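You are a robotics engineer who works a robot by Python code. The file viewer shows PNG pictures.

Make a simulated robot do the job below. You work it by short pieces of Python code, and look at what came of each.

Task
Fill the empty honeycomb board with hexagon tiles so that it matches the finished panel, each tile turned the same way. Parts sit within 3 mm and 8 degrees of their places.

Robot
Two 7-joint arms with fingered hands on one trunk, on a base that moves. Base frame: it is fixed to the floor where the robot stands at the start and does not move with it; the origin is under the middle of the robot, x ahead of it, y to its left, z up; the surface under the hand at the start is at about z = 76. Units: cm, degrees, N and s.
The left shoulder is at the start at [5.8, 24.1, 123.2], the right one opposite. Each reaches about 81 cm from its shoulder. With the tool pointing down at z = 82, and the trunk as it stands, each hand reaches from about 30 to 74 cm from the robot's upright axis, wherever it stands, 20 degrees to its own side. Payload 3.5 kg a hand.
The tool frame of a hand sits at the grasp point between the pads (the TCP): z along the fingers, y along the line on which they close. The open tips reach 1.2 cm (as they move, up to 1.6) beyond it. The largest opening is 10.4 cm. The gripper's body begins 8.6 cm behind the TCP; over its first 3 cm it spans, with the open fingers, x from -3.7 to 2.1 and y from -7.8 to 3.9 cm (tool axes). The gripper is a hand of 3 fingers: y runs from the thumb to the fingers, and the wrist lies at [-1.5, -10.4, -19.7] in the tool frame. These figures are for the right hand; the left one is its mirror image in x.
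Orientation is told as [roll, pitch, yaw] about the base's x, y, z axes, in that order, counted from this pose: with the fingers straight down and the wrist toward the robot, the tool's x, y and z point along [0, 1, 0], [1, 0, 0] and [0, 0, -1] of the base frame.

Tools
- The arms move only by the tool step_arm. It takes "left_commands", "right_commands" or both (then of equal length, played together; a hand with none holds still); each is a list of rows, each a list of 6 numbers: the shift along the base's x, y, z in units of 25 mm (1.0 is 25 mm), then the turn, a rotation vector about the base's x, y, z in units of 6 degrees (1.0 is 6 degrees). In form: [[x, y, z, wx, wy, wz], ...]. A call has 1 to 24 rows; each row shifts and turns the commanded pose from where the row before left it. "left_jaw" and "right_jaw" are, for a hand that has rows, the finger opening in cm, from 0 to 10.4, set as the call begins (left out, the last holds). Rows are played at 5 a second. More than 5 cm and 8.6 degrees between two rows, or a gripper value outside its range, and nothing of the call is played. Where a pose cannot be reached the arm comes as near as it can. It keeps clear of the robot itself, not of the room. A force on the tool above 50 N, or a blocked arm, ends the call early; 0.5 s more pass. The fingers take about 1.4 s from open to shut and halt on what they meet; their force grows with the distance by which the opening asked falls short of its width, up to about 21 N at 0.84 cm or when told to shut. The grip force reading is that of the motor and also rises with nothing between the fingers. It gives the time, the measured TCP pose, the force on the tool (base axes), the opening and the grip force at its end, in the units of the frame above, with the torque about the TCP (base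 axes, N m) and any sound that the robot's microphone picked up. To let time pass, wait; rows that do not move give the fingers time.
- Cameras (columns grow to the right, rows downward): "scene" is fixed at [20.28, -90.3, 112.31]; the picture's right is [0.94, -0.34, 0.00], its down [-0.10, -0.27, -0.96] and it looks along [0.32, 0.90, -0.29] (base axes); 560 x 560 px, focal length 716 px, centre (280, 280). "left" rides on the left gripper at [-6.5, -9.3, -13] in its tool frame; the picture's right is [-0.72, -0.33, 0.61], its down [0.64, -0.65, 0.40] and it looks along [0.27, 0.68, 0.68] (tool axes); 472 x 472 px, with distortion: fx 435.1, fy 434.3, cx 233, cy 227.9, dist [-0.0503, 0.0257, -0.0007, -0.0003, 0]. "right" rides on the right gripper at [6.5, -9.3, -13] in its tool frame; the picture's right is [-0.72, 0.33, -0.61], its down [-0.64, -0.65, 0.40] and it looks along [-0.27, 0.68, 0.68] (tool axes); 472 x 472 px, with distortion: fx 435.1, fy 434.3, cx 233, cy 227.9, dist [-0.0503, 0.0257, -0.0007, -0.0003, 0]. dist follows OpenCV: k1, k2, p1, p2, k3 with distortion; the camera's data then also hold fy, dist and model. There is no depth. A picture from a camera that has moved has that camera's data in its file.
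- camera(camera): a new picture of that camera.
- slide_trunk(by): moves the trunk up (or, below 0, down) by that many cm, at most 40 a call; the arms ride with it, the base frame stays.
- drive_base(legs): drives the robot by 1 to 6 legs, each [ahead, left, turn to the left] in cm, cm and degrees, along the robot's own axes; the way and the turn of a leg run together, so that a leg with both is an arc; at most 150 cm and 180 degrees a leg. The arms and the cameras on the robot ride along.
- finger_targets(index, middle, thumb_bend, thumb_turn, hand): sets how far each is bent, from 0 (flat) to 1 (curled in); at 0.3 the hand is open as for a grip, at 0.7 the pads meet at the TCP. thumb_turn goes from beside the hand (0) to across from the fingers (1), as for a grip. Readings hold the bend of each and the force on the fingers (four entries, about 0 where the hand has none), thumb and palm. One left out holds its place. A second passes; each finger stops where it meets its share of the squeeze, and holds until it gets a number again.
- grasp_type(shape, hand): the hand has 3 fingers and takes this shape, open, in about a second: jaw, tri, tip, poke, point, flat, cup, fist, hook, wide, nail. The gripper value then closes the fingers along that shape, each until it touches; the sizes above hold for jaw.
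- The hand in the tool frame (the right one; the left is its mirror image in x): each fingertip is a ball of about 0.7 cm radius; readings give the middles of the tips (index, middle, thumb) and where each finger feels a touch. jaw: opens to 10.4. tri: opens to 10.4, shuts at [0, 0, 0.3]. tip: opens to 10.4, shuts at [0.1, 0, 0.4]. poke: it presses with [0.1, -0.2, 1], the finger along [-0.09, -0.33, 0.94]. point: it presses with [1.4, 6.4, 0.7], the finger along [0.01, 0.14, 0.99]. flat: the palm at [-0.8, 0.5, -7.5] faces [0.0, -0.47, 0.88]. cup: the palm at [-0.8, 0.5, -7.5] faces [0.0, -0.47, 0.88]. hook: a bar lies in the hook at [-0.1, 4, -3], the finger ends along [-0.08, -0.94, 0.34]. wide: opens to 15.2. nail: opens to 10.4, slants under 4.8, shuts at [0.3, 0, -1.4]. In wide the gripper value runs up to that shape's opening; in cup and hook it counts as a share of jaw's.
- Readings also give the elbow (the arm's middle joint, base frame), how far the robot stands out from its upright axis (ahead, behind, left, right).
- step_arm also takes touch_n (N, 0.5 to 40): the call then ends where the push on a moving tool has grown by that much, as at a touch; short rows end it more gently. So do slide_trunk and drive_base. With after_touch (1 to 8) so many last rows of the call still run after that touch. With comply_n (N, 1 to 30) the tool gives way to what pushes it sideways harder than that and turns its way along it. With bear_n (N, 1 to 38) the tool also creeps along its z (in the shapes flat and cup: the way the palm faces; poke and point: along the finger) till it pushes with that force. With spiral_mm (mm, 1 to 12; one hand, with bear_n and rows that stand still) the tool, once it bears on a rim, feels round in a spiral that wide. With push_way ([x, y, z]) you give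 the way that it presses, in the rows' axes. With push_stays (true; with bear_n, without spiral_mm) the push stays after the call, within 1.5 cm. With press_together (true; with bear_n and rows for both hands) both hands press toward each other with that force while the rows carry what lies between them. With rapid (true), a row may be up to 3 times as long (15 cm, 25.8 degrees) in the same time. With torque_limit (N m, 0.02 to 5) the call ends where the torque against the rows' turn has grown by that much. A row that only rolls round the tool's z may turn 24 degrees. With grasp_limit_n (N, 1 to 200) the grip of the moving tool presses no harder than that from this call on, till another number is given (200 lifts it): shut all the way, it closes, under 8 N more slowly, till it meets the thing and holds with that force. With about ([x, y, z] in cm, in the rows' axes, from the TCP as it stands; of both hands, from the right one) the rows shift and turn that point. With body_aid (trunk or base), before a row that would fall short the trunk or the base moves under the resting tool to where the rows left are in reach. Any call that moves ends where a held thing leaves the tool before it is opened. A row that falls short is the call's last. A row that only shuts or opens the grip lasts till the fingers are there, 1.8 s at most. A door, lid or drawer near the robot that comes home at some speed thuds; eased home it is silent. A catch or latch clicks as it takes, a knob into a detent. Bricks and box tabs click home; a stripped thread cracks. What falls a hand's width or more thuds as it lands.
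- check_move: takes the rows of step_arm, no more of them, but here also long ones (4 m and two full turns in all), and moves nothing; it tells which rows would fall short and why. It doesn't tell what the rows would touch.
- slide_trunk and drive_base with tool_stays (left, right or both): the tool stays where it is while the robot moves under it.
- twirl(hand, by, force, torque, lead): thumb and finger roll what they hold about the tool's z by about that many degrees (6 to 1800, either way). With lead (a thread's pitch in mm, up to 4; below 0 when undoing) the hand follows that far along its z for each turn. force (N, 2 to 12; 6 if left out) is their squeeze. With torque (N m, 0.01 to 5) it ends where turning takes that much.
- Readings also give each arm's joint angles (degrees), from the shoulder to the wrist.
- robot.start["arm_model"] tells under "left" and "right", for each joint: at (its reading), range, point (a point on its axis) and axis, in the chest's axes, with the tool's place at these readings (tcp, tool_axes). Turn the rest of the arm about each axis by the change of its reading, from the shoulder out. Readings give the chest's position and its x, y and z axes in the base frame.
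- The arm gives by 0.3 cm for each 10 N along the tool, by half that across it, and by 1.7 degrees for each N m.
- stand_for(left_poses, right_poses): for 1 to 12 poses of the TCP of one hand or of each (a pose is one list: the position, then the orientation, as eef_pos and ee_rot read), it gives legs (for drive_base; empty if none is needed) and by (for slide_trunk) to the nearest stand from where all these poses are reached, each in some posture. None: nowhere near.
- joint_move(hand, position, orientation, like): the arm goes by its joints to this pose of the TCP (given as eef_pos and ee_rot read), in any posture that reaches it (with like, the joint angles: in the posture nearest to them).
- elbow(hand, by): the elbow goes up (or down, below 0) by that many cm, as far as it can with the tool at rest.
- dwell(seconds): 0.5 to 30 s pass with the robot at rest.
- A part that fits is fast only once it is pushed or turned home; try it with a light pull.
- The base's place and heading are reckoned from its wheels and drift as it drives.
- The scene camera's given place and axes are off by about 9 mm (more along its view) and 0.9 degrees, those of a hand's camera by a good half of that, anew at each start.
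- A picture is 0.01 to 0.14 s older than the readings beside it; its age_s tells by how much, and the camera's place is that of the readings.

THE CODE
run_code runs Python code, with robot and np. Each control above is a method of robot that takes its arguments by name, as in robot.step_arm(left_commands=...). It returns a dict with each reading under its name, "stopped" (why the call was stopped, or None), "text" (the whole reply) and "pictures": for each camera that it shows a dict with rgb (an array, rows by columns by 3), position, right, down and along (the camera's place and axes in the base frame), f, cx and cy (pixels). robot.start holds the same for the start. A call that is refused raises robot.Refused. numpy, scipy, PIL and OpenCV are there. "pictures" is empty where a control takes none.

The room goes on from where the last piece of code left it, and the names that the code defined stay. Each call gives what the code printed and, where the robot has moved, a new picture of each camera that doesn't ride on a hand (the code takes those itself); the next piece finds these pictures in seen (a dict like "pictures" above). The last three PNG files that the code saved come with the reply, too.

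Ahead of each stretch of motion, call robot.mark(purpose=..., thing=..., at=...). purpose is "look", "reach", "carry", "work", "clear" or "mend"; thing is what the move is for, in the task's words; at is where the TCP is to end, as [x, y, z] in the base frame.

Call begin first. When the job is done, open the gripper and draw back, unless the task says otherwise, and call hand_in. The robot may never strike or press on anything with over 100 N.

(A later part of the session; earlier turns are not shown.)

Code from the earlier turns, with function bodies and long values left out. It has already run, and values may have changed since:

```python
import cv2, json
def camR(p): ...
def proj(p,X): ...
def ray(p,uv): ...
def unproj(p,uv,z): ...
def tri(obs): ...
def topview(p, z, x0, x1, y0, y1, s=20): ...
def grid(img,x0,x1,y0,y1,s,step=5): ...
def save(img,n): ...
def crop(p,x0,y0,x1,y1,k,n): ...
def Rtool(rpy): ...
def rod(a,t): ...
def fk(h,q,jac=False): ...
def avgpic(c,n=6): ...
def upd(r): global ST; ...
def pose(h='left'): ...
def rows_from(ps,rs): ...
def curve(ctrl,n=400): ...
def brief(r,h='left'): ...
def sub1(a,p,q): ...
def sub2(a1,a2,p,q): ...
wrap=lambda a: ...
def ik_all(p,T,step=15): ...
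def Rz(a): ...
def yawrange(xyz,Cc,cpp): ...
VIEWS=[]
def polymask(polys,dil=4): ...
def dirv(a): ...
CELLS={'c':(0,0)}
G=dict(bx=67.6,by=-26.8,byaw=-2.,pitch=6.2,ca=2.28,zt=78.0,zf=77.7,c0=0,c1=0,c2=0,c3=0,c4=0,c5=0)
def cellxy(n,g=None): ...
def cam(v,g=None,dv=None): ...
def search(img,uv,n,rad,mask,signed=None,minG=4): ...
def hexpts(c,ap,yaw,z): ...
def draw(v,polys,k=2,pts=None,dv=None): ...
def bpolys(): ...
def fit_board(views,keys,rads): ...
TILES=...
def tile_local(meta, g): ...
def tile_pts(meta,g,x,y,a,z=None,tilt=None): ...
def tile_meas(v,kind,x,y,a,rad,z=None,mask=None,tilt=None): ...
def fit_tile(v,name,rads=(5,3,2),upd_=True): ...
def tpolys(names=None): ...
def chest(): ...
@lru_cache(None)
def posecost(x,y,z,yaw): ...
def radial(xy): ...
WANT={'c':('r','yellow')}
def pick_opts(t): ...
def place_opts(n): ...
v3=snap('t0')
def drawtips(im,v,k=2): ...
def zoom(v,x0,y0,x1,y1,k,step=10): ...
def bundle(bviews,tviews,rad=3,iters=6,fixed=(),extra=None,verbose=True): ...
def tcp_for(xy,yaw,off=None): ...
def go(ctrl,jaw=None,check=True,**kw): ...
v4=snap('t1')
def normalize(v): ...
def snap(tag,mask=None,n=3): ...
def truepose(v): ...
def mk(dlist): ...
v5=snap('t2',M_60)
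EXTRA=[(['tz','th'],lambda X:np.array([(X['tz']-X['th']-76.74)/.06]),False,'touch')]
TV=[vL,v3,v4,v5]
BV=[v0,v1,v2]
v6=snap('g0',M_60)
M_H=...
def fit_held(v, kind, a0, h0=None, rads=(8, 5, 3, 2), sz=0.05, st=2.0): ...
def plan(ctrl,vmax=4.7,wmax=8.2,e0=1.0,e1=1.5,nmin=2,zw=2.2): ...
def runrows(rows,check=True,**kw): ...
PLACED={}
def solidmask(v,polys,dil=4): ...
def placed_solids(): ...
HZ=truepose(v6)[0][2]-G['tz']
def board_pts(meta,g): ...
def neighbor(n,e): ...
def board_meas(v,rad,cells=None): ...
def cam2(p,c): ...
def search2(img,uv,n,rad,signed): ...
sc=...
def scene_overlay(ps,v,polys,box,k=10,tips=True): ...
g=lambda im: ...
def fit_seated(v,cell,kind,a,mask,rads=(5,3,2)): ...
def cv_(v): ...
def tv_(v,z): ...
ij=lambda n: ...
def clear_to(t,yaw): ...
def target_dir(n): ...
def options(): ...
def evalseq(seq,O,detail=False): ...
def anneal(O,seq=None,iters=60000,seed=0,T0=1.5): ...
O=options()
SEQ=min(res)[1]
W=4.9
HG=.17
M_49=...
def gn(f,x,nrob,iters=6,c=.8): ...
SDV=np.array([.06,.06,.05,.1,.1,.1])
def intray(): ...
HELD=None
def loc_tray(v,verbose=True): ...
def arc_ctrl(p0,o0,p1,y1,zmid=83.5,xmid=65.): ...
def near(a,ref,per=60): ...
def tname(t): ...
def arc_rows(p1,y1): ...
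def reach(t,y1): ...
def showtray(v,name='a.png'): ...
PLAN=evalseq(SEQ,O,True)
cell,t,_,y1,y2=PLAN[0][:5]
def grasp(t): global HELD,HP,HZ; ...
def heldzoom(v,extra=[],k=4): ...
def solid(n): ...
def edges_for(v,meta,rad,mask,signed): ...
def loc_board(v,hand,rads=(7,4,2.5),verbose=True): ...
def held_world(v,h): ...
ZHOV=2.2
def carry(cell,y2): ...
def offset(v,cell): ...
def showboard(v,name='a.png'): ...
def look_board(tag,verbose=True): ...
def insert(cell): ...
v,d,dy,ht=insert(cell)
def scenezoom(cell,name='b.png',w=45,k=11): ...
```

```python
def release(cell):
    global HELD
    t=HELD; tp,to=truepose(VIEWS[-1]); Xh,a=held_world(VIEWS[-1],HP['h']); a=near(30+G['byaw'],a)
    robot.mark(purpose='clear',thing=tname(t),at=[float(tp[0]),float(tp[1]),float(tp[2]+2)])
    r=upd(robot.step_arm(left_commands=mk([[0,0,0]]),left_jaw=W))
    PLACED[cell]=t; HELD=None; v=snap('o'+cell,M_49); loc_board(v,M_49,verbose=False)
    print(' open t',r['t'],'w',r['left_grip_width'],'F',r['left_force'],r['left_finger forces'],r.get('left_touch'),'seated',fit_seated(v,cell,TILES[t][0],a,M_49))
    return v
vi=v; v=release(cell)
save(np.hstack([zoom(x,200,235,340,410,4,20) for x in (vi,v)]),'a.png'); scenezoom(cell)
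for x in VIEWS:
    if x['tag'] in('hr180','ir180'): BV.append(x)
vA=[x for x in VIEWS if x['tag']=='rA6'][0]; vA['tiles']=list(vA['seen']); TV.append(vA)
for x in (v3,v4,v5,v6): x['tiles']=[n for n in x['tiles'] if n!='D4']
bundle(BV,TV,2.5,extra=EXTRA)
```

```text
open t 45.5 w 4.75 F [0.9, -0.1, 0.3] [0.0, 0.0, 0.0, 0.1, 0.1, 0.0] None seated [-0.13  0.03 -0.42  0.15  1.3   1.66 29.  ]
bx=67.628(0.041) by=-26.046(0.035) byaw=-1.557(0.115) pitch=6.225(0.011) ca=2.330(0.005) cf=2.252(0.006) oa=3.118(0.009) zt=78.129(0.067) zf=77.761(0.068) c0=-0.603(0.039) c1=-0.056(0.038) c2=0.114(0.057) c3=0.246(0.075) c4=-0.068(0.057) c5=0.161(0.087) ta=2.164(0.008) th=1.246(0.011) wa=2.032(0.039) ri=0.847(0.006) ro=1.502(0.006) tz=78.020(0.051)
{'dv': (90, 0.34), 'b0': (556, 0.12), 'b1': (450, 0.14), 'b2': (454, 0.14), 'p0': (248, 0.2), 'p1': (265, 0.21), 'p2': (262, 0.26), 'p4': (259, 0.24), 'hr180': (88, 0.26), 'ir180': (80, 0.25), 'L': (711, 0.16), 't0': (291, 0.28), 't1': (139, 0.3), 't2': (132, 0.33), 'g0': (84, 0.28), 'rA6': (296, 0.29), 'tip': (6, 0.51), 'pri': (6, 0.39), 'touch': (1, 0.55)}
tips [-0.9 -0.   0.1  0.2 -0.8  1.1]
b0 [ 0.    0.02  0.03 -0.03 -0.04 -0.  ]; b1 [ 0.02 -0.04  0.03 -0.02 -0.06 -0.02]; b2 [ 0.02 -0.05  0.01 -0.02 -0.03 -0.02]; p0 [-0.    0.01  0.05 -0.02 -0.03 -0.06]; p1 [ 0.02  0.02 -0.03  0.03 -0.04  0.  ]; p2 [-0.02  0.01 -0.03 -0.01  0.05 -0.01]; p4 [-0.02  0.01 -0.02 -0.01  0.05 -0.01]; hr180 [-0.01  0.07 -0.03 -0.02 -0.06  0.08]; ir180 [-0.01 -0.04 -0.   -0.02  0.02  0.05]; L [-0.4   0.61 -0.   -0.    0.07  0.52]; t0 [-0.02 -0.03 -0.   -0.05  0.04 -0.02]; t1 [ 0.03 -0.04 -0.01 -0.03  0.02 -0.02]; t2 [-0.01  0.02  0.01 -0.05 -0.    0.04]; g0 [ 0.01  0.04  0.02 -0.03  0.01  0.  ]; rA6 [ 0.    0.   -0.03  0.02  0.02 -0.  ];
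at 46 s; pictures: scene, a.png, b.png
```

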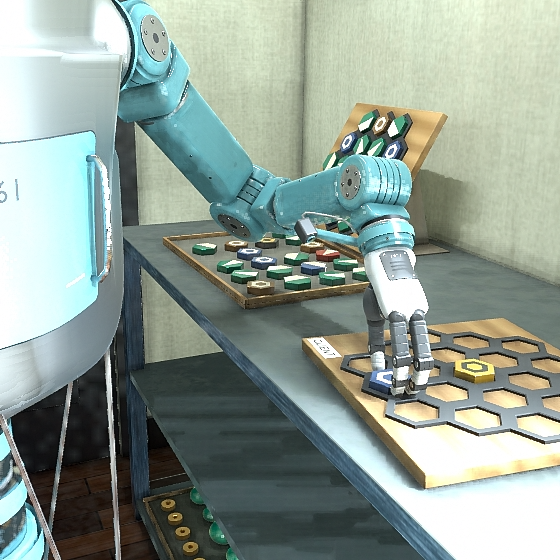

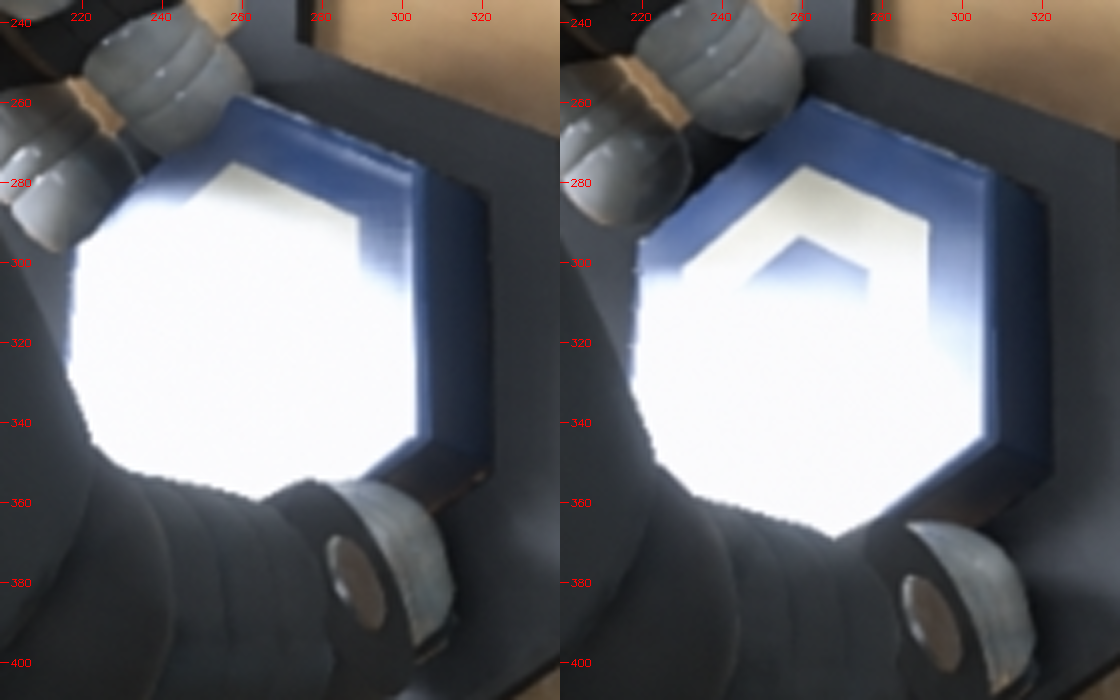

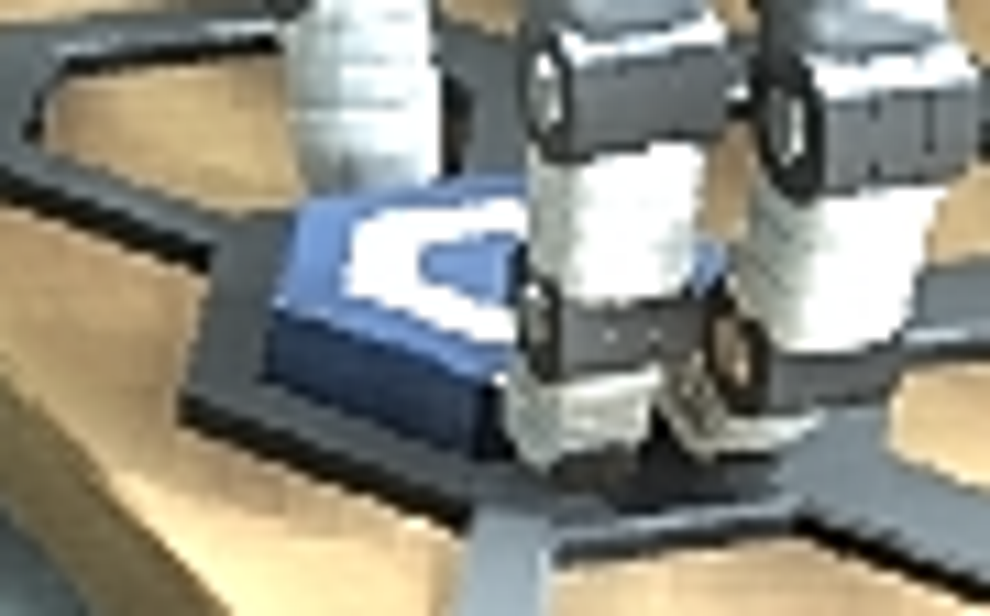

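```python
def sub(q,n):
    i=np.unique(np.linspace(0,len(q)-1,n+1).round().astype(int)); return q[i]
def precheck(t,y1,cell,y2):
    tp,to=truepose(VIEWS[-1]); y1=near(TILES[t][4],y1); p1=[*tcp_for(TILES[t][2:4],y1),G['tz']+HG]; p2=[*tcp_for(cellxy(cell),y2),G['zt']+1.25]
    q1=plan(arc_ctrl(tp,to,p1,y1))[1]; q2=plan(arc_ctrl(p1,[0,0,y1],p2,y2))[1]
    q=np.r_[sub(q1,12),sub(q2,12)[1:]]
    return robot.check_move(left_commands=rows_from(q[:,:3],q[:,3:]))['text'].split('\n')[0]
def replan(iters=15000):
    global O,SEQ,PLAN
    O=options(); SEQ=[(n,t) for n,t in SEQ if n not in PLACED]
    c0=evalseq(SEQ,O); b=anneal(O,SEQ,iters=iters,T0=.6)
    if b[0]<c0-.3: SEQ=b[1]
    PLAN=evalseq(SEQ,O,True)
def showplan():
    for e in PLAN: print(e[0],e[1],'cost %.1f y1 %.0f y2 %.0f clear %.2f'%e[2:6],e[6:])
print(fit_tile(vA,'A5',(7,4,2),False),TILES['A5'])
replan(); showplan()
cell,t,_,y1,y2=PLAN[0][:5]; tx=precheck(t,y1,cell,y2); print(tx)
```

```text
None ['h', 'green', np.float64(51.09798003651722), np.float64(41.866879699783404), 32]
h150 B2 cost 3.3 y1 -26 y2 -152 clear 0.47 (False, False)
r120 B5 cost 0.3 y1 -24 y2 -92 clear 0.40 (False, False)
h210 D1 cost 0.9 y1 33 y2 -32 clear 0.23 (False, False)
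h90 A5 cost 0.5 y1 32 y2 -92 clear 0.79 (False, False)
w150 C1 cost 2.9 y1 -80 y2 -92 clear 0.15 (False, True)
h330 C3 cost 0.2 y1 -29 y2 -32 clear 0.51 (False, False)
h270 B1 cost 1.3 y1 -16 y2 -32 clear 1.55 (False, False)
w330 D6 cost 4.5 y1 104 y2 -92 clear 0.20 (False, False)
r240 A1 cost 2.2 y1 -18 y2 -92 clear 0.64 (False, False)
w210 A3 cost 3.0 y1 -28 y2 -32 clear 0.88 (False, True)
w270 D5 cost 1.1 y1 92 y2 -32 clear 0.35 (False, True)
h30 C6 cost 0.1 y1 44 y2 -32 clear 0.91 (False, False)
r300 B4 cost 0.4 y1 32 y2 -32 clear 7.46 (False, True)
r60 B3 cost 0.7 y1 90 y2 28 clear 9.80 (False, False)
w90 D2 cost 0.8 y1 40 y2 -32 clear 0.36 (False, True)
w30 A2 cost 3.0 y1 93 y2 -32 clear 2.96 (False, True)
r0 D4 cost 0.8 y1 86 y2 -32 clear 2.02 (False, True)
every row is in reach
at 46 s; pictures: scene
```

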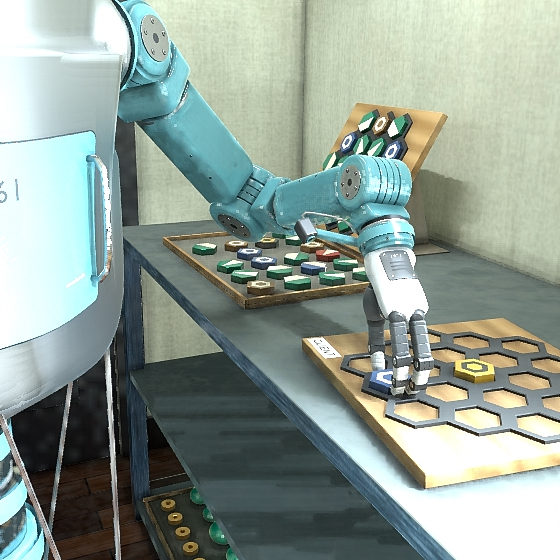

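```python
v=reach(t,y1); showtray(v); scenezoom('r180','c.png')
v=grasp(t); HP['n']=v['held']['n']; save(heldzoom(v),'b.png')
```

```text
reach B2 15 t 49.0 stop None pos [60.22, 22.39, 80.03] rot [-0.3, 0.3, -26.8] F [-0.2, -0.6, 0.2] w 4.83 gf 0.2 elb [23.81, 25.8, 97.15] q [-44.8, 17.9, 71.1, 114.8, 75.4, -65.6, -30.3]
 dv [-0.09 -0.08 -0.06 -0.07  0.07  0.04] res 0.28 {'A2': [-0.0, 0.04, -0.15, 27.0], 'B1': [0.02, 0.01, 0.09, 49.0], 'B2': [0.02, 0.03, 0.29, 38.0], 'C1': [0.01, 0.03, -0.1, 45.0], 'D4': [0.04, -0.02, 0.08, 49.0]}
 grasp corr [-0.12  0.04] 0.6 t 51.2 w 3.97 F [0.1, 0.4, 0.8] [2.5, 1.7, 0.0, 0.0, 4.4, 0.0] [[-0.58, 2.22, 0.38], [1.13, 2.22, 0.35], [0.01, -2.23, 0.38]]
 held [ 0.26 -0.03  0.18  0.14  1.89 -0.83] 24 0.15 moved {}
at 51 s; pictures: scene, a.png, c.png, b.png
```

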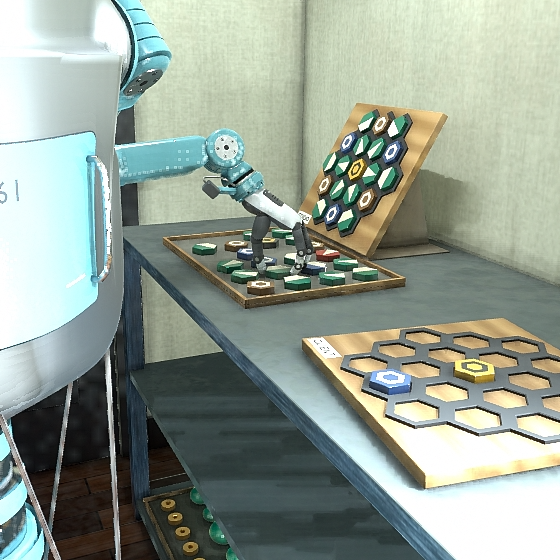

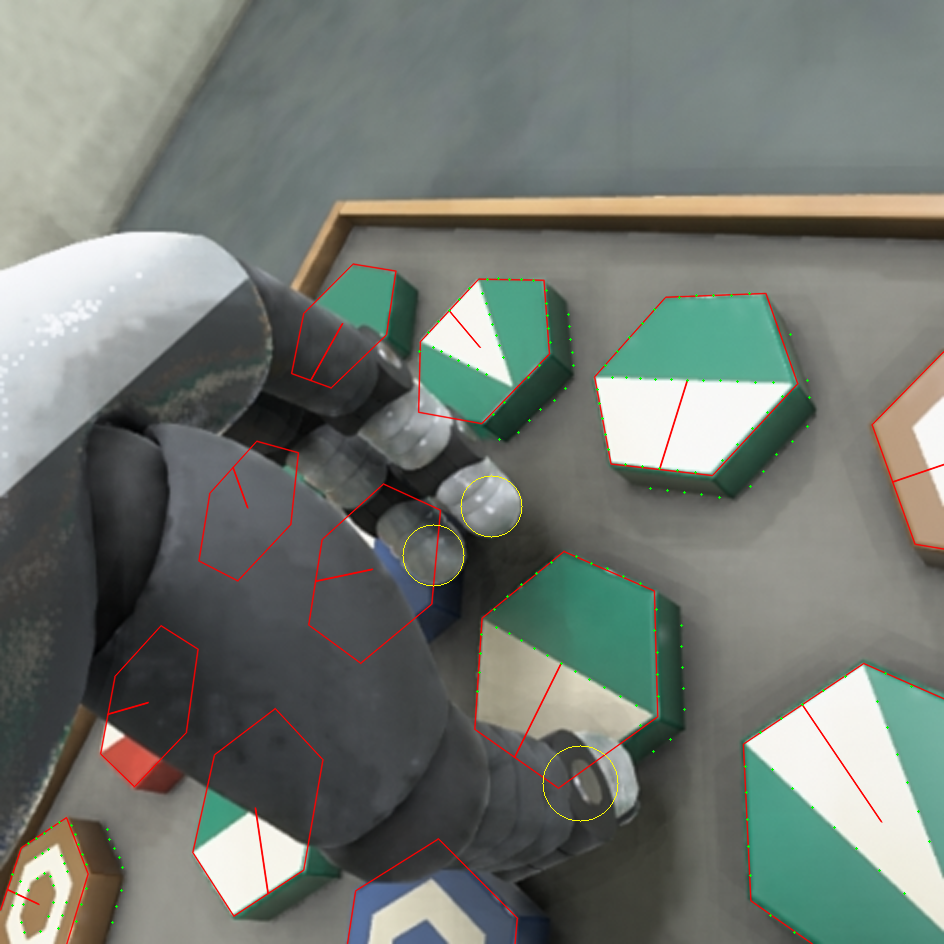

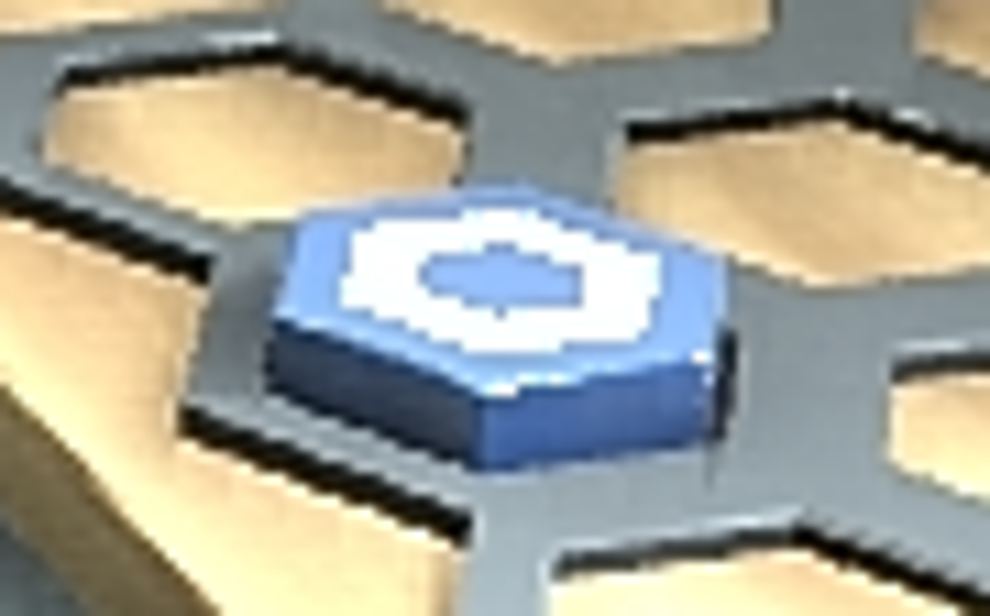

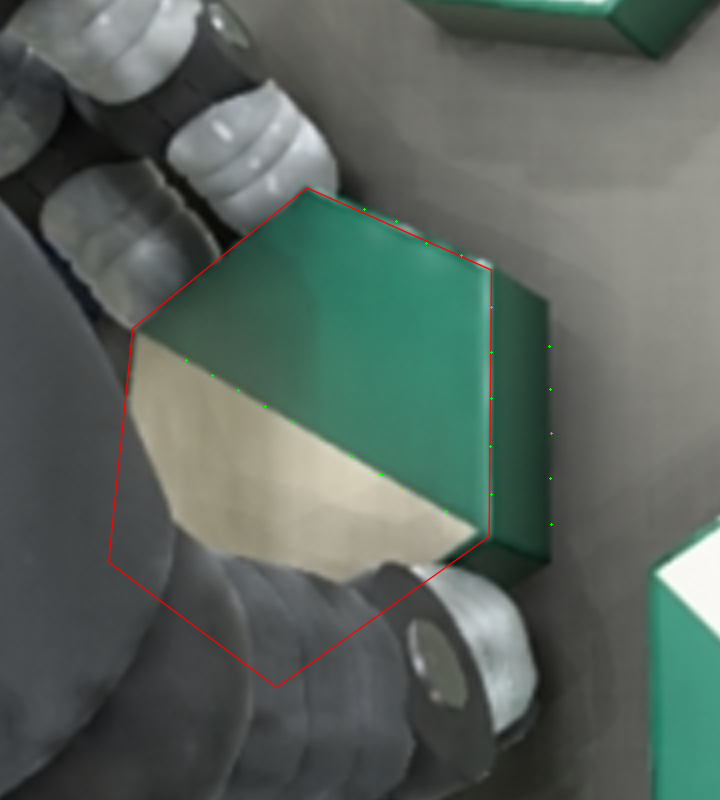

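```python
M_HT=polymask([[(0,268),(100,238),(240,440),(310,482),(385,548),(420,615),(452,708),(520,722),(555,712),(590,712),(618,732),(634,790),(605,825),(545,852),(440,858),(380,875),(320,855),(80,710),(0,870)]],2)
def fit_held(v,kind,a0,h0=None,rads=(8,5,3,2),sz=.02,st=.3):
    tp,to=truepose(v); T=Rtool(to); p=cam(v,dv=v.get('dv')); h=np.array(h0,float); st=min(st,.25)
    def w(h):
        X=tp+T@h[:3]; tl=np.array([to[0],to[1],0.]); tl=Rz(to[2])@(tl+[h[4],h[5],0])
        return X[0],X[1],to[2]+a0+h[3],X[2],tl
    for rad in rads:
        x,y,a,z,tl=w(h); m=tile_meas(v,kind,x,y,a,rad,z,tilt=tl,mask=M_HT)
        def f(h):
            x,y,a,z,tl=w(h); return np.r_[((proj(p,tile_pts(m[0],G,x,y,a,z,tl))-m[1])*m[2]).sum(1),(h[2]-HZ)/sz,h[4:]/st]
        h,r_,sd=gn(f,h,len(m[0]),c=max(.8,rad/3))
    x,y,a,z,tl=w(h); mm=np.array([(0,e,-1) for e in range(0,360,60)],float)
    v['held']=dict(h=h,poly=[tile_pts(mm,G,x,y,a,z,tl),tile_pts(mm+[1,0,0],G,x,y,a,z,tl)],pts=m[1],n=len(m[1]),med=np.median(np.abs(r_[:len(m[1])])),w=(x,y,a,z,tl),sd=sd)
    return h
h=fit_held(v,'h',HP['a0'],HP['h'],rads=(3,2,2)); print(h.round(2),v['held']['n'],v['held']['med'],v['held']['sd'].round(2),HZ); HP['h']=h; HP['n']=v['held']['n']
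save(heldzoom(v),'a.png')
def scene_check(name='b.png',box=(340,320,560,450),k=6):
    ps=avgpic('scene',4); polys=[hexpts(cellxy(n),G['ta'],G['byaw'],G['zf']+G['th']) for n in PLACED]
    save(scene_overlay(ps,None,polys,box,k,False),name); return ps
ps=scene_check(box=(360,345,510,405),k=9)
```

```text
[ 0.26 -0.03  0.18  0.19  0.05 -0.05] 32 0.3056058396638793 [0.01 0.02 0.02 0.48 0.25 0.24] 0.18212558507151755
at 51 s; pictures: a.png, b.png
```

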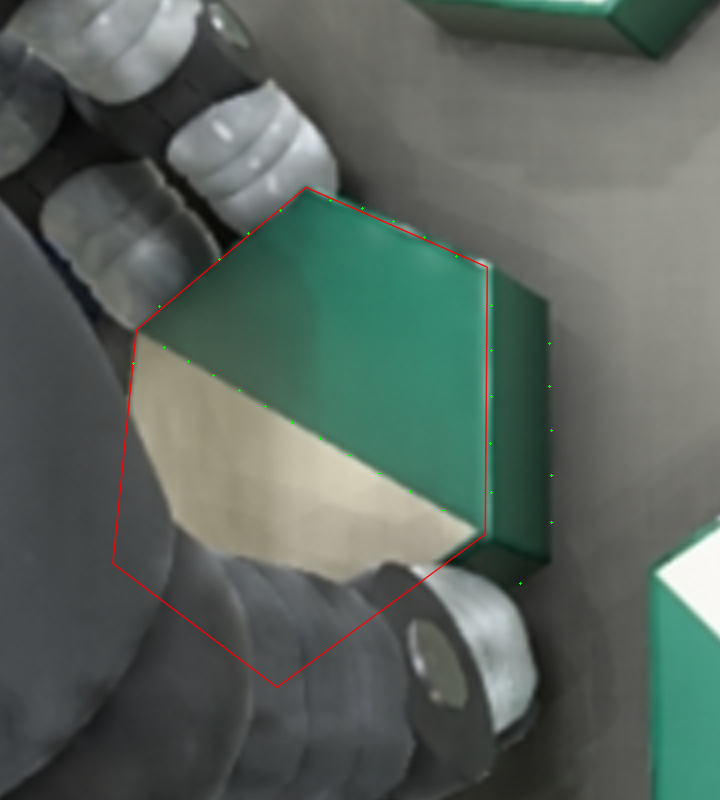

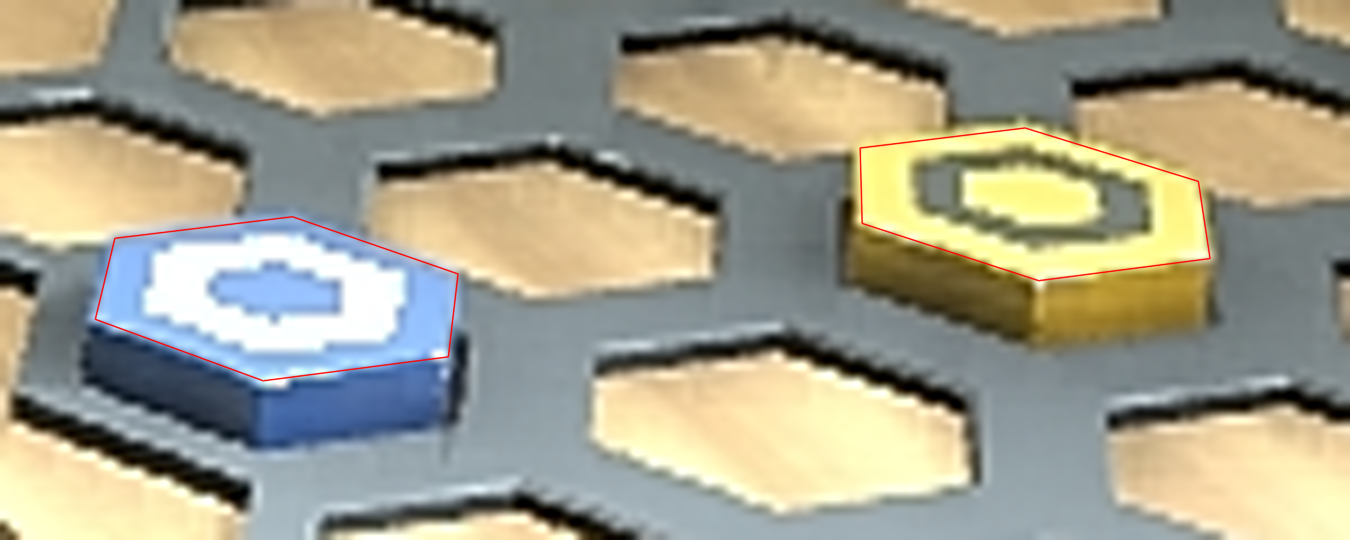

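```python
v=carry(cell,y2); print(offset(v,cell)); showboard(v)
v,d,dy,ht=insert(cell); save(g(heldzoom(v,bpolys(),5)),'b.png'); scenezoom(cell,'c.png')
```

```text
carry h150 20 t 55.7 stop None pos [56.79, -19.41, 80.16] rot [0.3, -0.5, -151.4] F [-0.9, 1.0, -0.6] w 3.99 gf 6.5 elb [55.53, 9.93, 96.74] q [37.3, 49.5, -29.9, 101.2, 92.3, -91.6, -76.9]
 dv [-0.    0.09 -0.01 -0.03 -0.07  0.05] sd [0.015 0.02  0.037] n 78 0 res 0.20
 in hand [ 0.26 -0.03  0.18  0.49 -0.01  0.01] 32 0.19 True
(array([ 0.01570546, -0.01498549]), np.float64(-0.5195576918916487), np.float64(0.5528464574943825))
 insert corr [ 0.02 -0.01] -0.5 t 58.1 stopped in row 9  F [-0.6, 0.0, 1.2] [4.3, 2.3, 0.0, 0.0, 6.2, 0.0] [[-0.58, 2.19, 0.39], [1.13, 2.21, 0.38], [-0.14, -2.17, 0.25]]
 dv [ 0.06  0.01  0.05 -0.07 -0.08  0.07] sd [0.014 0.023 0.036] n 77 0 res 0.26
 in hand [ 0.21 -0.06  0.18  0.75 -0.05 -0.02] 31 0.53 False
 left over [-0.07  0.01] 0.1 underside over rim -0.21 tcp over rim 1.22
at 58 s; pictures: scene, a.png, b.png, c.png
```

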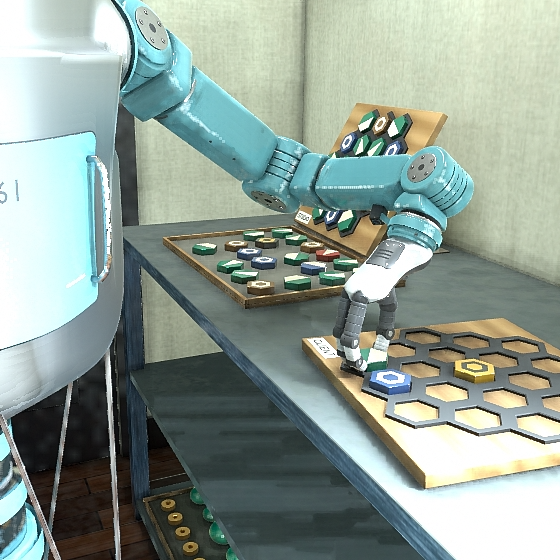

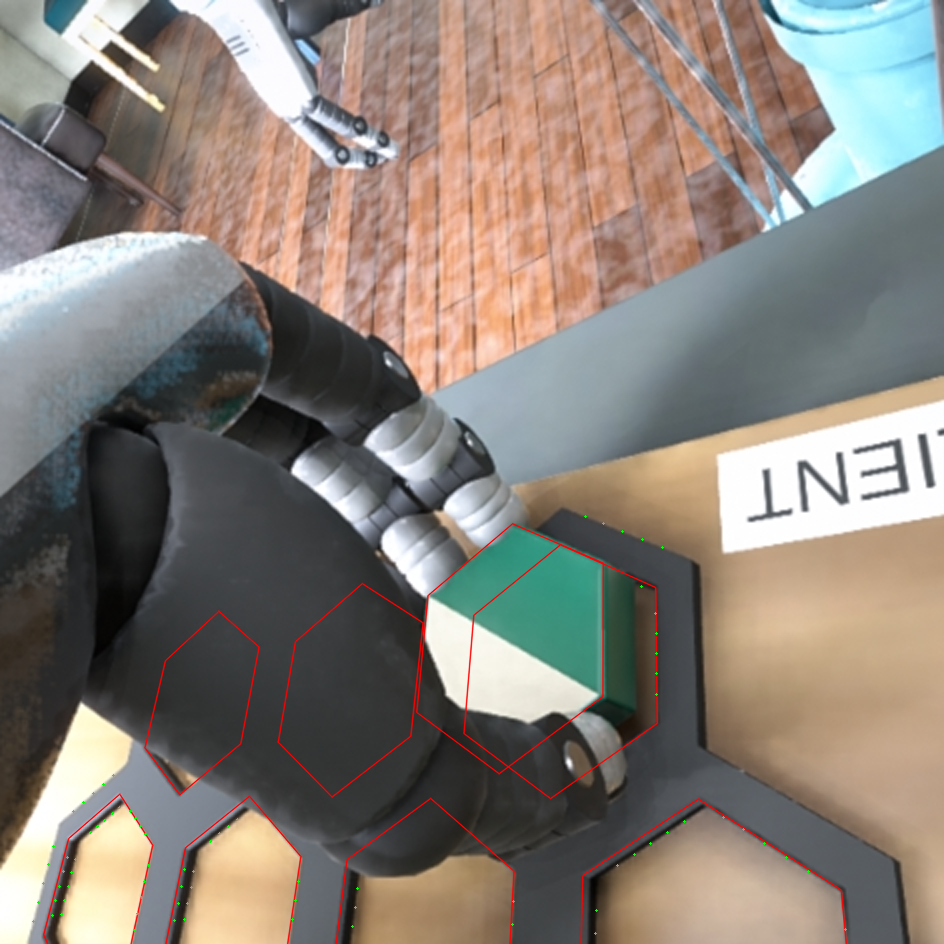

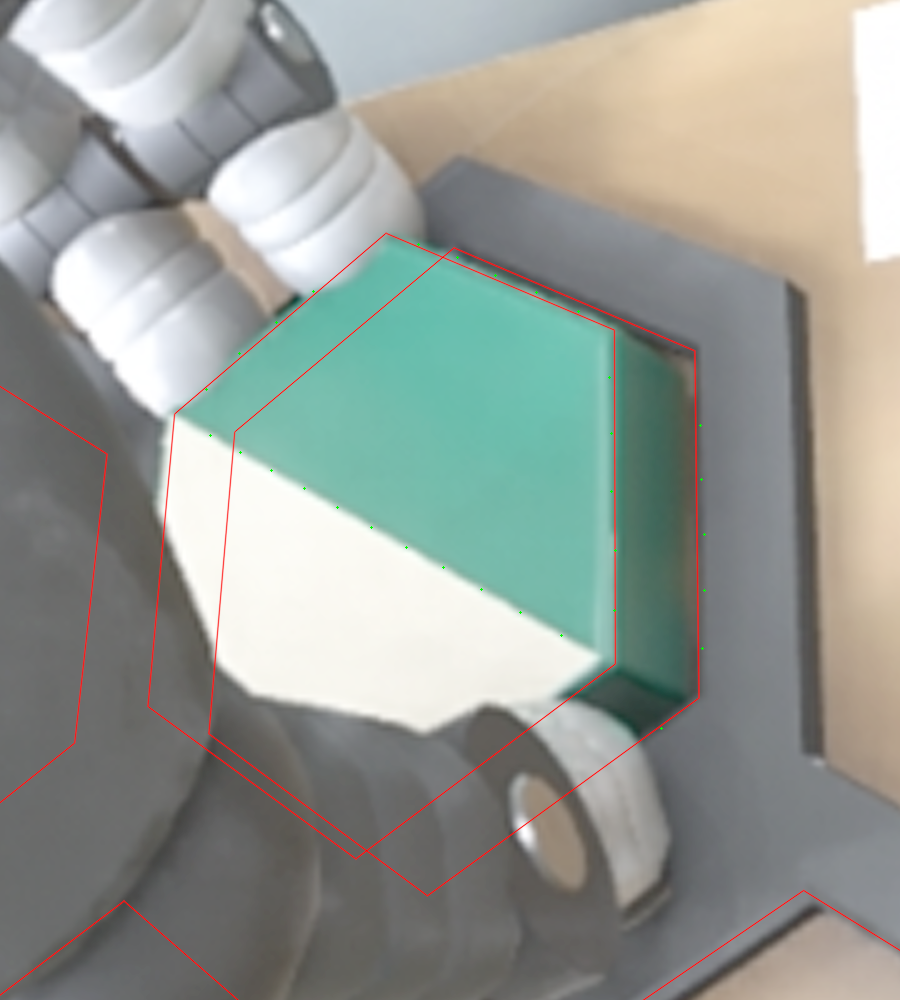

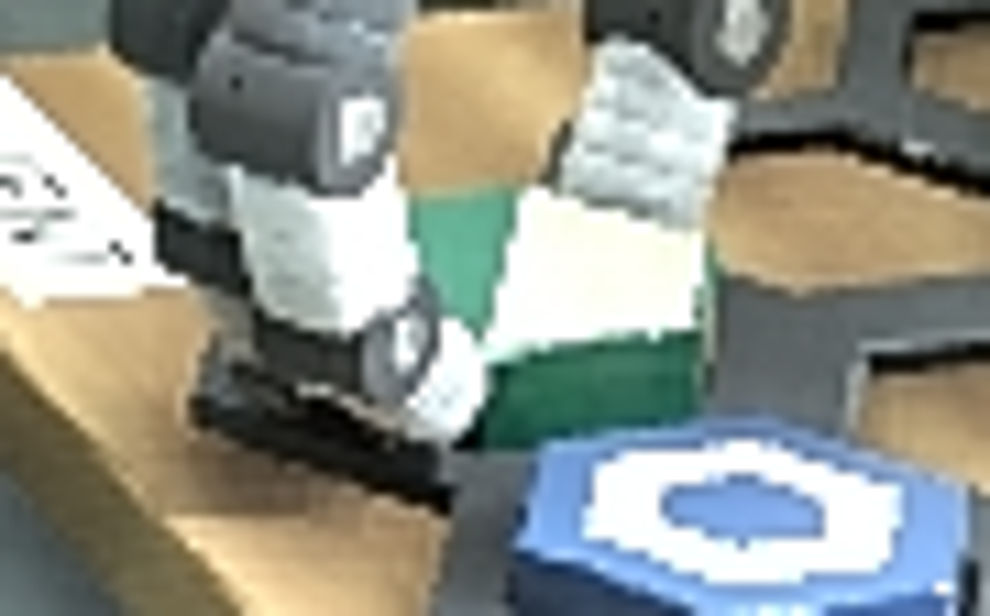

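```python
vi=v; v=release(cell)
for x in VIEWS:
    if x['tag'] in('hh150','ih150'): BV.append(x)
vB=[x for x in VIEWS if x['tag']=='rB2'][0]; vB['tiles']=list(vB['seen']); TV.append(vB)
keep={n:list(TILES[n]) for n in TILES}
bundle(BV,TV,2.5,extra=EXTRA)
def cycle_a():
    global cell,t,y1,y2,v
    replan(6000); cell,t,_,y1,y2=PLAN[0][:5]; print('==',cell,t,TILES[t][:2],round(y1),round(y2),'clear %.2f'%PLAN[0][5],PLAN[0][6:])
    tx=precheck(t,y1,cell,y2)
    assert tx.startswith('every row'),tx
    v=reach(t,y1); showtray(v,'a.png')
    v=grasp(t); HP['n']=v['held']['n']; return heldzoom(v)
def cycle_b(z0=None):
    global v
    v=carry(cell,y2); v,d,dy,ht=insert(cell); z1=g(heldzoom(v,bpolys(),4))
    ok=ht<-.07 and np.linalg.norm(d)<.17
    ims=([z0] if z0 is not None else [])+[z1]
    if ok:
        v=release(cell); ims.append(g(draw(v,bpolys(),k=4,dv=v['dv'])[215*4:415*4,180*4:360*4]))
    else: print('NOT RELEASED')
    im=np.hstack(ims); save(cv2.resize(im,None,fx=.7,fy=.7,interpolation=cv2.INTER_AREA),'b.png'); scene_check('c.png')
    return ok
z0=cycle_a(); cycle_b(z0)
```

```text
open t 59.2 w 4.75 F [-0.3, 0.8, 0.4] [0.0, 0.2, 0.1, 0.0, 0.0, 0.1] None seated [ 0.06  0.14  0.68  0.21  0.66 -0.51 22.  ]
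bx=67.605(0.026) by=-26.061(0.025) byaw=-1.535(0.109) pitch=6.224(0.011) ca=2.329(0.004) cf=2.252(0.006) oa=3.120(0.008) zt=78.103(0.059) zf=77.736(0.059) c0=-0.569(0.035) c1=-0.073(0.032) c2=0.125(0.044) c3=0.276(0.071) c4=-0.060(0.055) c5=0.182(0.082) ta=2.158(0.007) th=1.247(0.010) wa=2.022(0.033) ri=0.844(0.006) ro=1.498(0.006) tz=78.048(0.049)
{'dv': (108, 0.36), 'b0': (556, 0.12), 'b1': (450, 0.14), 'b2': (453, 0.14), 'p0': (243, 0.19), 'p1': (263, 0.22), 'p2': (255, 0.26), 'p4': (254, 0.24), 'hr180': (89, 0.27), 'ir180': (80, 0.27), 'hh150': (78, 0.2), 'ih150': (77, 0.25), 'L': (709, 0.16), 't0': (291, 0.28), 't1': (139, 0.3), 't2': (132, 0.32), 'g0': (84, 0.28), 'rA6': (295, 0.3), 'rB2': (207, 0.3), 'tip': (6, 0.7), 'pri': (6, 0.44), 'touch': (1, 1.02)}
tips [-1.3  0.1 -0.4  0.3 -1.   1.2]
b0 [-0.    0.02  0.02 -0.03 -0.04 -0.01]; b1 [ 0.02 -0.04  0.02 -0.03 -0.06 -0.04]; b2 [ 0.02 -0.05  0.   -0.03 -0.03 -0.03]; p0 [-0.01  0.02  0.04 -0.02 -0.04 -0.07]; p1 [ 0.01  0.02 -0.04  0.03 -0.05 -0.01]; p2 [-0.03  0.01 -0.03 -0.02  0.03 -0.02]; p4 [-0.03  0.02 -0.03 -0.01  0.04 -0.02]; hr180 [-0.01  0.06 -0.03 -0.03 -0.05  0.06]; ir180 [-0.01 -0.06 -0.   -0.02  0.02  0.04]; hh150 [-0.01  0.05 -0.01 -0.02 -0.02  0.03]; ih150 [ 0.05 -0.04  0.05 -0.07 -0.05  0.05]; L [-0.29  0.66 -0.02 -0.04  0.09  0.48]; t0 [-0.   -0.01 -0.   -0.04  0.03 -0.02]; t1 [ 0.03 -0.02 -0.01 -0.03  0.01 -0.02]; t2 [-0.01  0.03  0.02 -0.05 -0.01  0.04]; g0 [ 0.01  0.05  0.03 -0.03  0.01  0.01]; rA6 [ 0.    0.   -0.03  0.02  0.02 -0.  ]; rB2 [-0.03 -0.06 -0.04 -0.03  0.05 -0.01]; 
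== r120 B5 ['r', 'brown'] -24 -92 clear 0.38 (False, False)
reach B5 20 t 64.1 stop None pos [57.57, 42.16, 79.87] rot [-0.1, -0.7, -23.9] F [0.5, -0.4, -0.2] w 4.87 gf 0.0 elb [28.4, 28.15, 100.13] q [-46.8, 28.7, 86.7, 68.6, 93.2, -75.1, -67.2]
 dv [ 0.03 -0.06  0.03 -0.08 -0.07  0.04] res 0.27 {'B3': [-0.03, 0.01, -0.15, 74.0], 'B4': [-0.04, -0.01, 0.08, 67.0], 'B5': [0.12, 0.02, -1.34, 53.0], 'C3': [-0.02, 0.03, 0.08, 52.0], 'D3': [-0.0, 0.02, -0.18, 55.0], 'D4': [-0.06, -0.01, 0.59, 35.0]}
 grasp corr [0.05 0.21] -1.2 t 66.2 w 4.04 F [0.0, -0.4, 0.6] [3.2, 2.0, 0.0, 0.1, 5.3, 0.0] [[-0.56, 2.26, 0.4], [1.13, 2.08, 0.45], [-0.06, -2.32, 0.34]]
 held [ 0.11 -0.13  0.18  0.64  0.07 -0.09] 51 0.22 moved {}
carry r120 17 t 70.0 stop None pos [62.25, -16.75, 80.28] rot [-0.3, 0.3, -91.8] F [-0.5, 0.8, -0.6] w 3.97 gf 5.7 elb [51.96, 18.82, 99.02] q [10.3, 60.9, -8.9, 115.2, 75.6, -61.3, -26.1]
 dv [ 0.11  0.12 -0.04 -0.05 -0.04 -0.01] sd [0.015 0.021 0.022] n 222 20 res 0.15
 in hand [ 0.13 -0.13  0.19 -0.33 -0.05  0.02] 27 0.46 False
 insert corr [ 0.05 -0.17] -0.3 t 71.6 stopped in row 6  F [0.7, 0.7, 0.5] [3.5, 1.9, 0.0, 0.0, 5.6, 0.1] [[-0.59, 2.08, 0.39], [1.11, 2.02, 0.37], [0.01, -2.32, 0.31]]
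 dv [ 0.12  0.   -0.05 -0.08 -0.09  0.02] sd [0.014 0.019 0.019] n 223 20 res 0.16
 in hand [ 0.09 -0.16  0.19 -0.46 -0.03 -0.04] 33 0.55 False
 left over [-0.04  0.09] 0.2 underside over rim 0.03 tcp over rim 1.46
NOT RELEASED
at 72 s; pictures: scene, a.png, b.png, c.png
```

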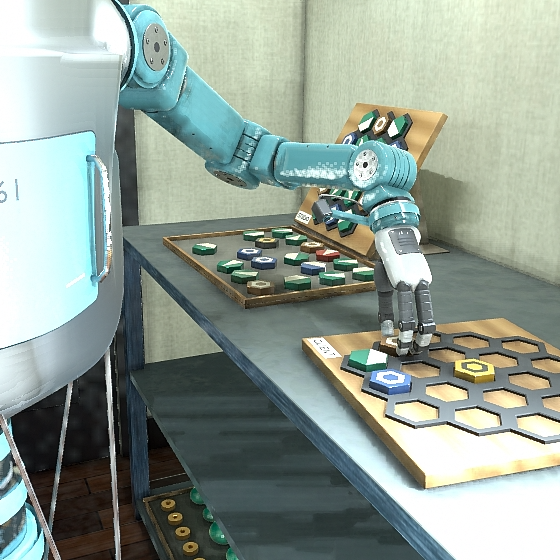

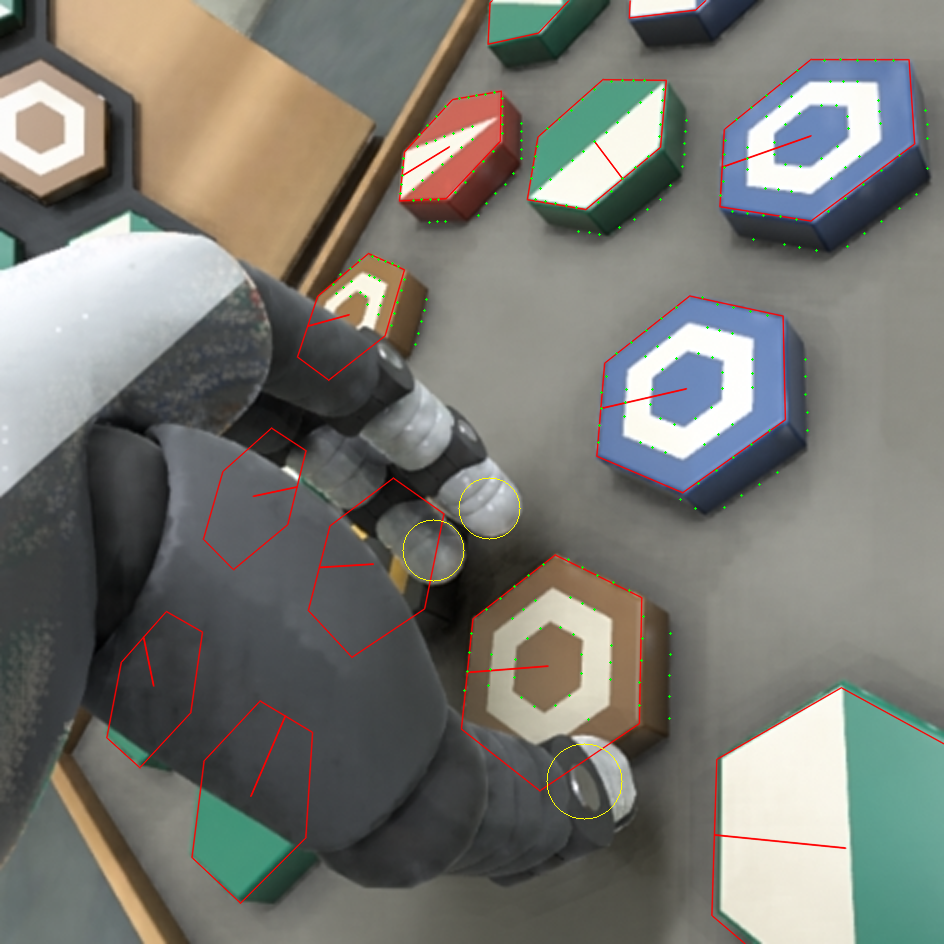

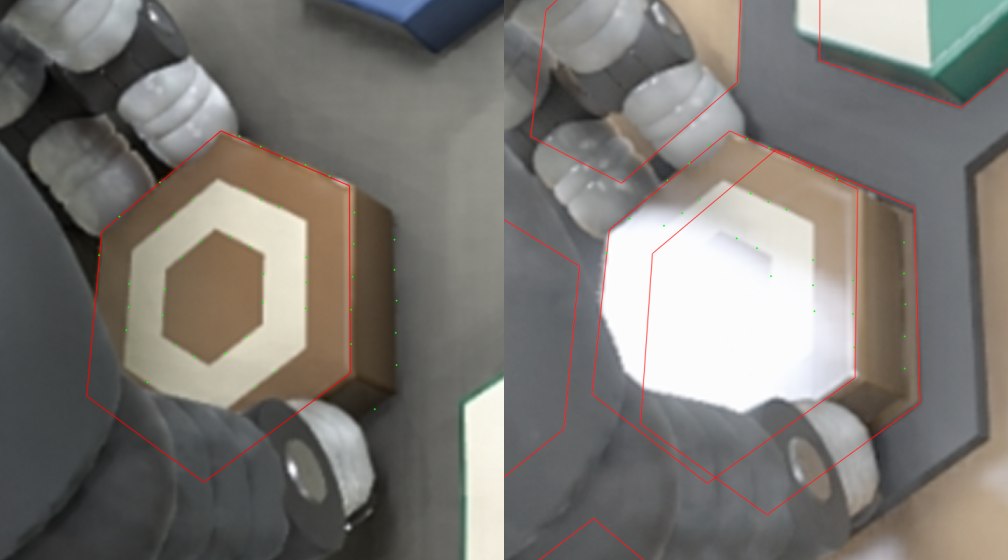

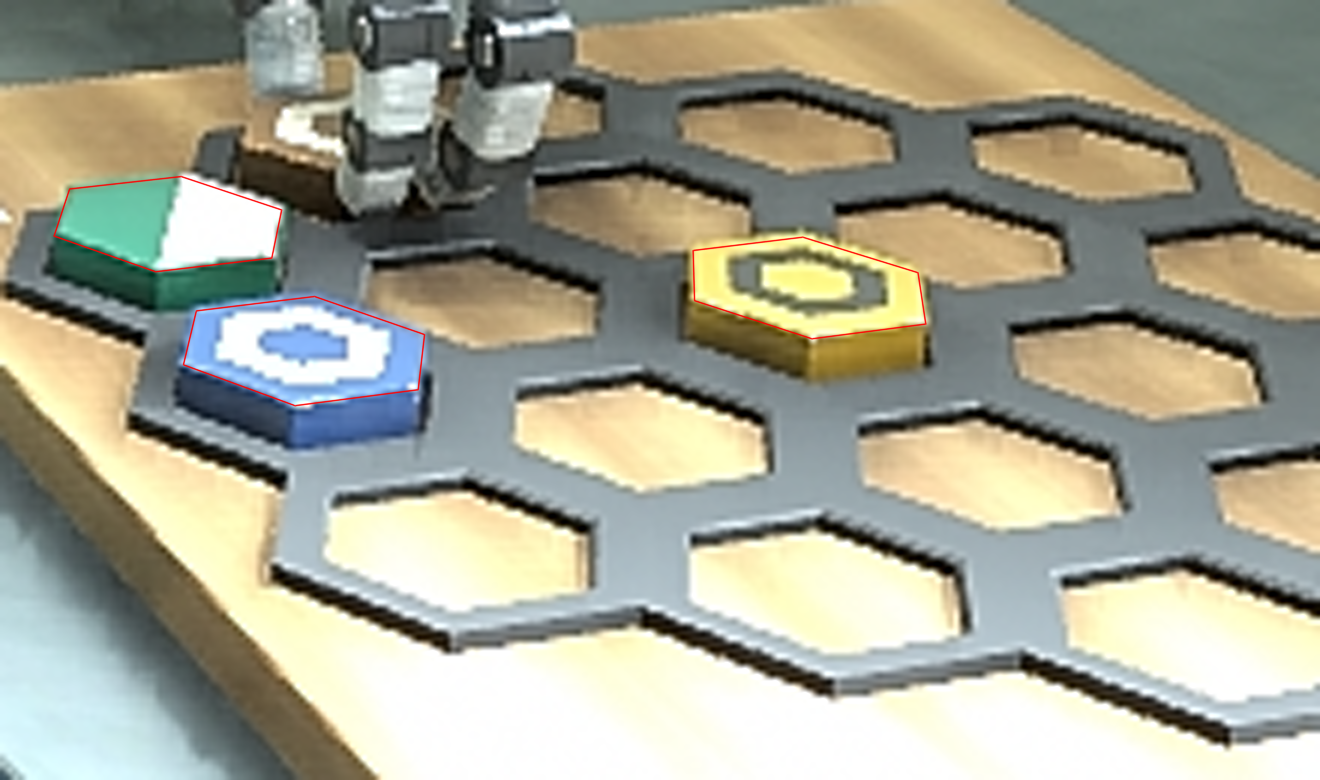

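```python
for x in VIEWS:
    if 'raw' in x and 'dv' in x:
        tp,to=truepose(x); print('%-7s'%x['tag'],'true',tp.round(2),'read-true',(x['raw'][0]-tp).round(2),'cam-true',(x['raw'][1]-tp).round(2),'age',x['age_s'])
```

```text
b0      true [ 56.13 -16.87  98.46] read-true [0.08 0.01 0.02] cam-true [-0.07 -0.04 -0.06] age 0.015
b1      true [ 56.72 -17.44  87.11] read-true [-0.   -0.02  0.04] cam-true [-0.04  0.11 -0.09] age 0.018
b2      true [ 56.72 -17.46  87.02] read-true [-0.02  0.    0.05] cam-true [-0.02  0.1  -0.05] age 0.018
t0      true [62.05 29.1  87.03] read-true [-0.07 -0.06  0.01] cam-true [ 0.07  0.07 -0.01] age 0.04
t1      true [65.19 36.27 80.26] read-true [0.03 0.02 0.03] cam-true [-0.1   0.03 -0.02] age 0.033
t2      true [65.1  36.37 77.87] read-true [ 0.05 -0.1  -0.  ] cam-true [-0.04  0.03 -0.04] age 0.044
g0      true [64.99 36.44 78.11] read-true [ 0.02 -0.01 -0.01] cam-true [-0.05 -0.1  -0.05] age 0.045
p0      true [ 67.71 -25.98  80.41] read-true [ 0.01 -0.16 -0.05] cam-true [ 0.01  0.12 -0.04] age 0.046
p1      true [ 67.76 -26.28  79.33] read-true [ 0.04 -0.07  0.06] cam-true [-0.06  0.02  0.01] age 0.016
p2      true [ 67.76 -26.21  79.32] read-true [ 0.11 -0.03  0.05] cam-true [-0.05  0.01  0.02] age 0.046
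p4      true [ 67.73 -26.16  79.34] read-true [ 0.11 -0.03  0.03] cam-true [-0.05 -0.    0.02] age 0.043
rA6     true [50.34 48.35 79.78] read-true [-0.05  0.04  0.06] cam-true [ 0.05 -0.04 -0.01] age 0.042
gA6     true [50.3  48.37 78.18] read-true [-0.06 -0.01  0.05] cam-true [-0.05 -0.02 -0.01] age 0.015
hr180   true [ 56.93 -25.79  80.36] read-true [-0.01 -0.1   0.04] cam-true [ 0.03 -0.01  0.03] age 0.024
ir180   true [ 56.74 -25.75  79.38] read-true [0.01 0.03 0.05] cam-true [ 0.01  0.08 -0.04] age 0.03
or180   true [ 56.7  -25.72  79.34] read-true [ 0.03 -0.    0.08] cam-true [ 0.04  0.05 -0.01] age 0.042
rB2     true [60.15 22.36 80.  ] read-true [0.07 0.03 0.03] cam-true [-0.01  0.09  0.05] age 0.032
gB2     true [59.78 22.38 78.2 ] read-true [ 0.06 -0.08  0.11] cam-true [-0.06  0.15 -0.11] age 0.04
hh150   true [ 56.85 -19.34  80.11] read-true [-0.06 -0.07  0.05] cam-true [ 0.07 -0.03 -0.03] age 0.023
ih150   true [ 56.93 -19.36  79.34] read-true [-0.07 -0.09  0.02] cam-true [-0.03  0.16 -0.11] age 0.034
oh150   true [ 57.01 -19.27  79.36] read-true [-0.01 -0.04 -0.06] cam-true [ 0.1  -0.02  0.02] age 0.046
rB5     true [57.59 42.15 79.91] read-true [-0.02  0.01 -0.04] cam-true [-0.04  0.11 -0.02] age 0.044
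gB5     true [57.56 42.43 78.24] read-true [-0.07  0.    0.04] cam-true [-0.03  0.05 -0.1 ] age 0.036
hr120   true [ 62.3  -16.54  80.2 ] read-true [-0.05 -0.21  0.08] cam-true [-0.17 -0.03 -0.  ] age 0.021
ir120   true [ 62.39 -16.79  79.56] read-true [-0.12  0.02  0.12] cam-true [-0.13 -0.03 -0.03] age 0.031
at 72 s; pictures: none, as the robot has not moved
```

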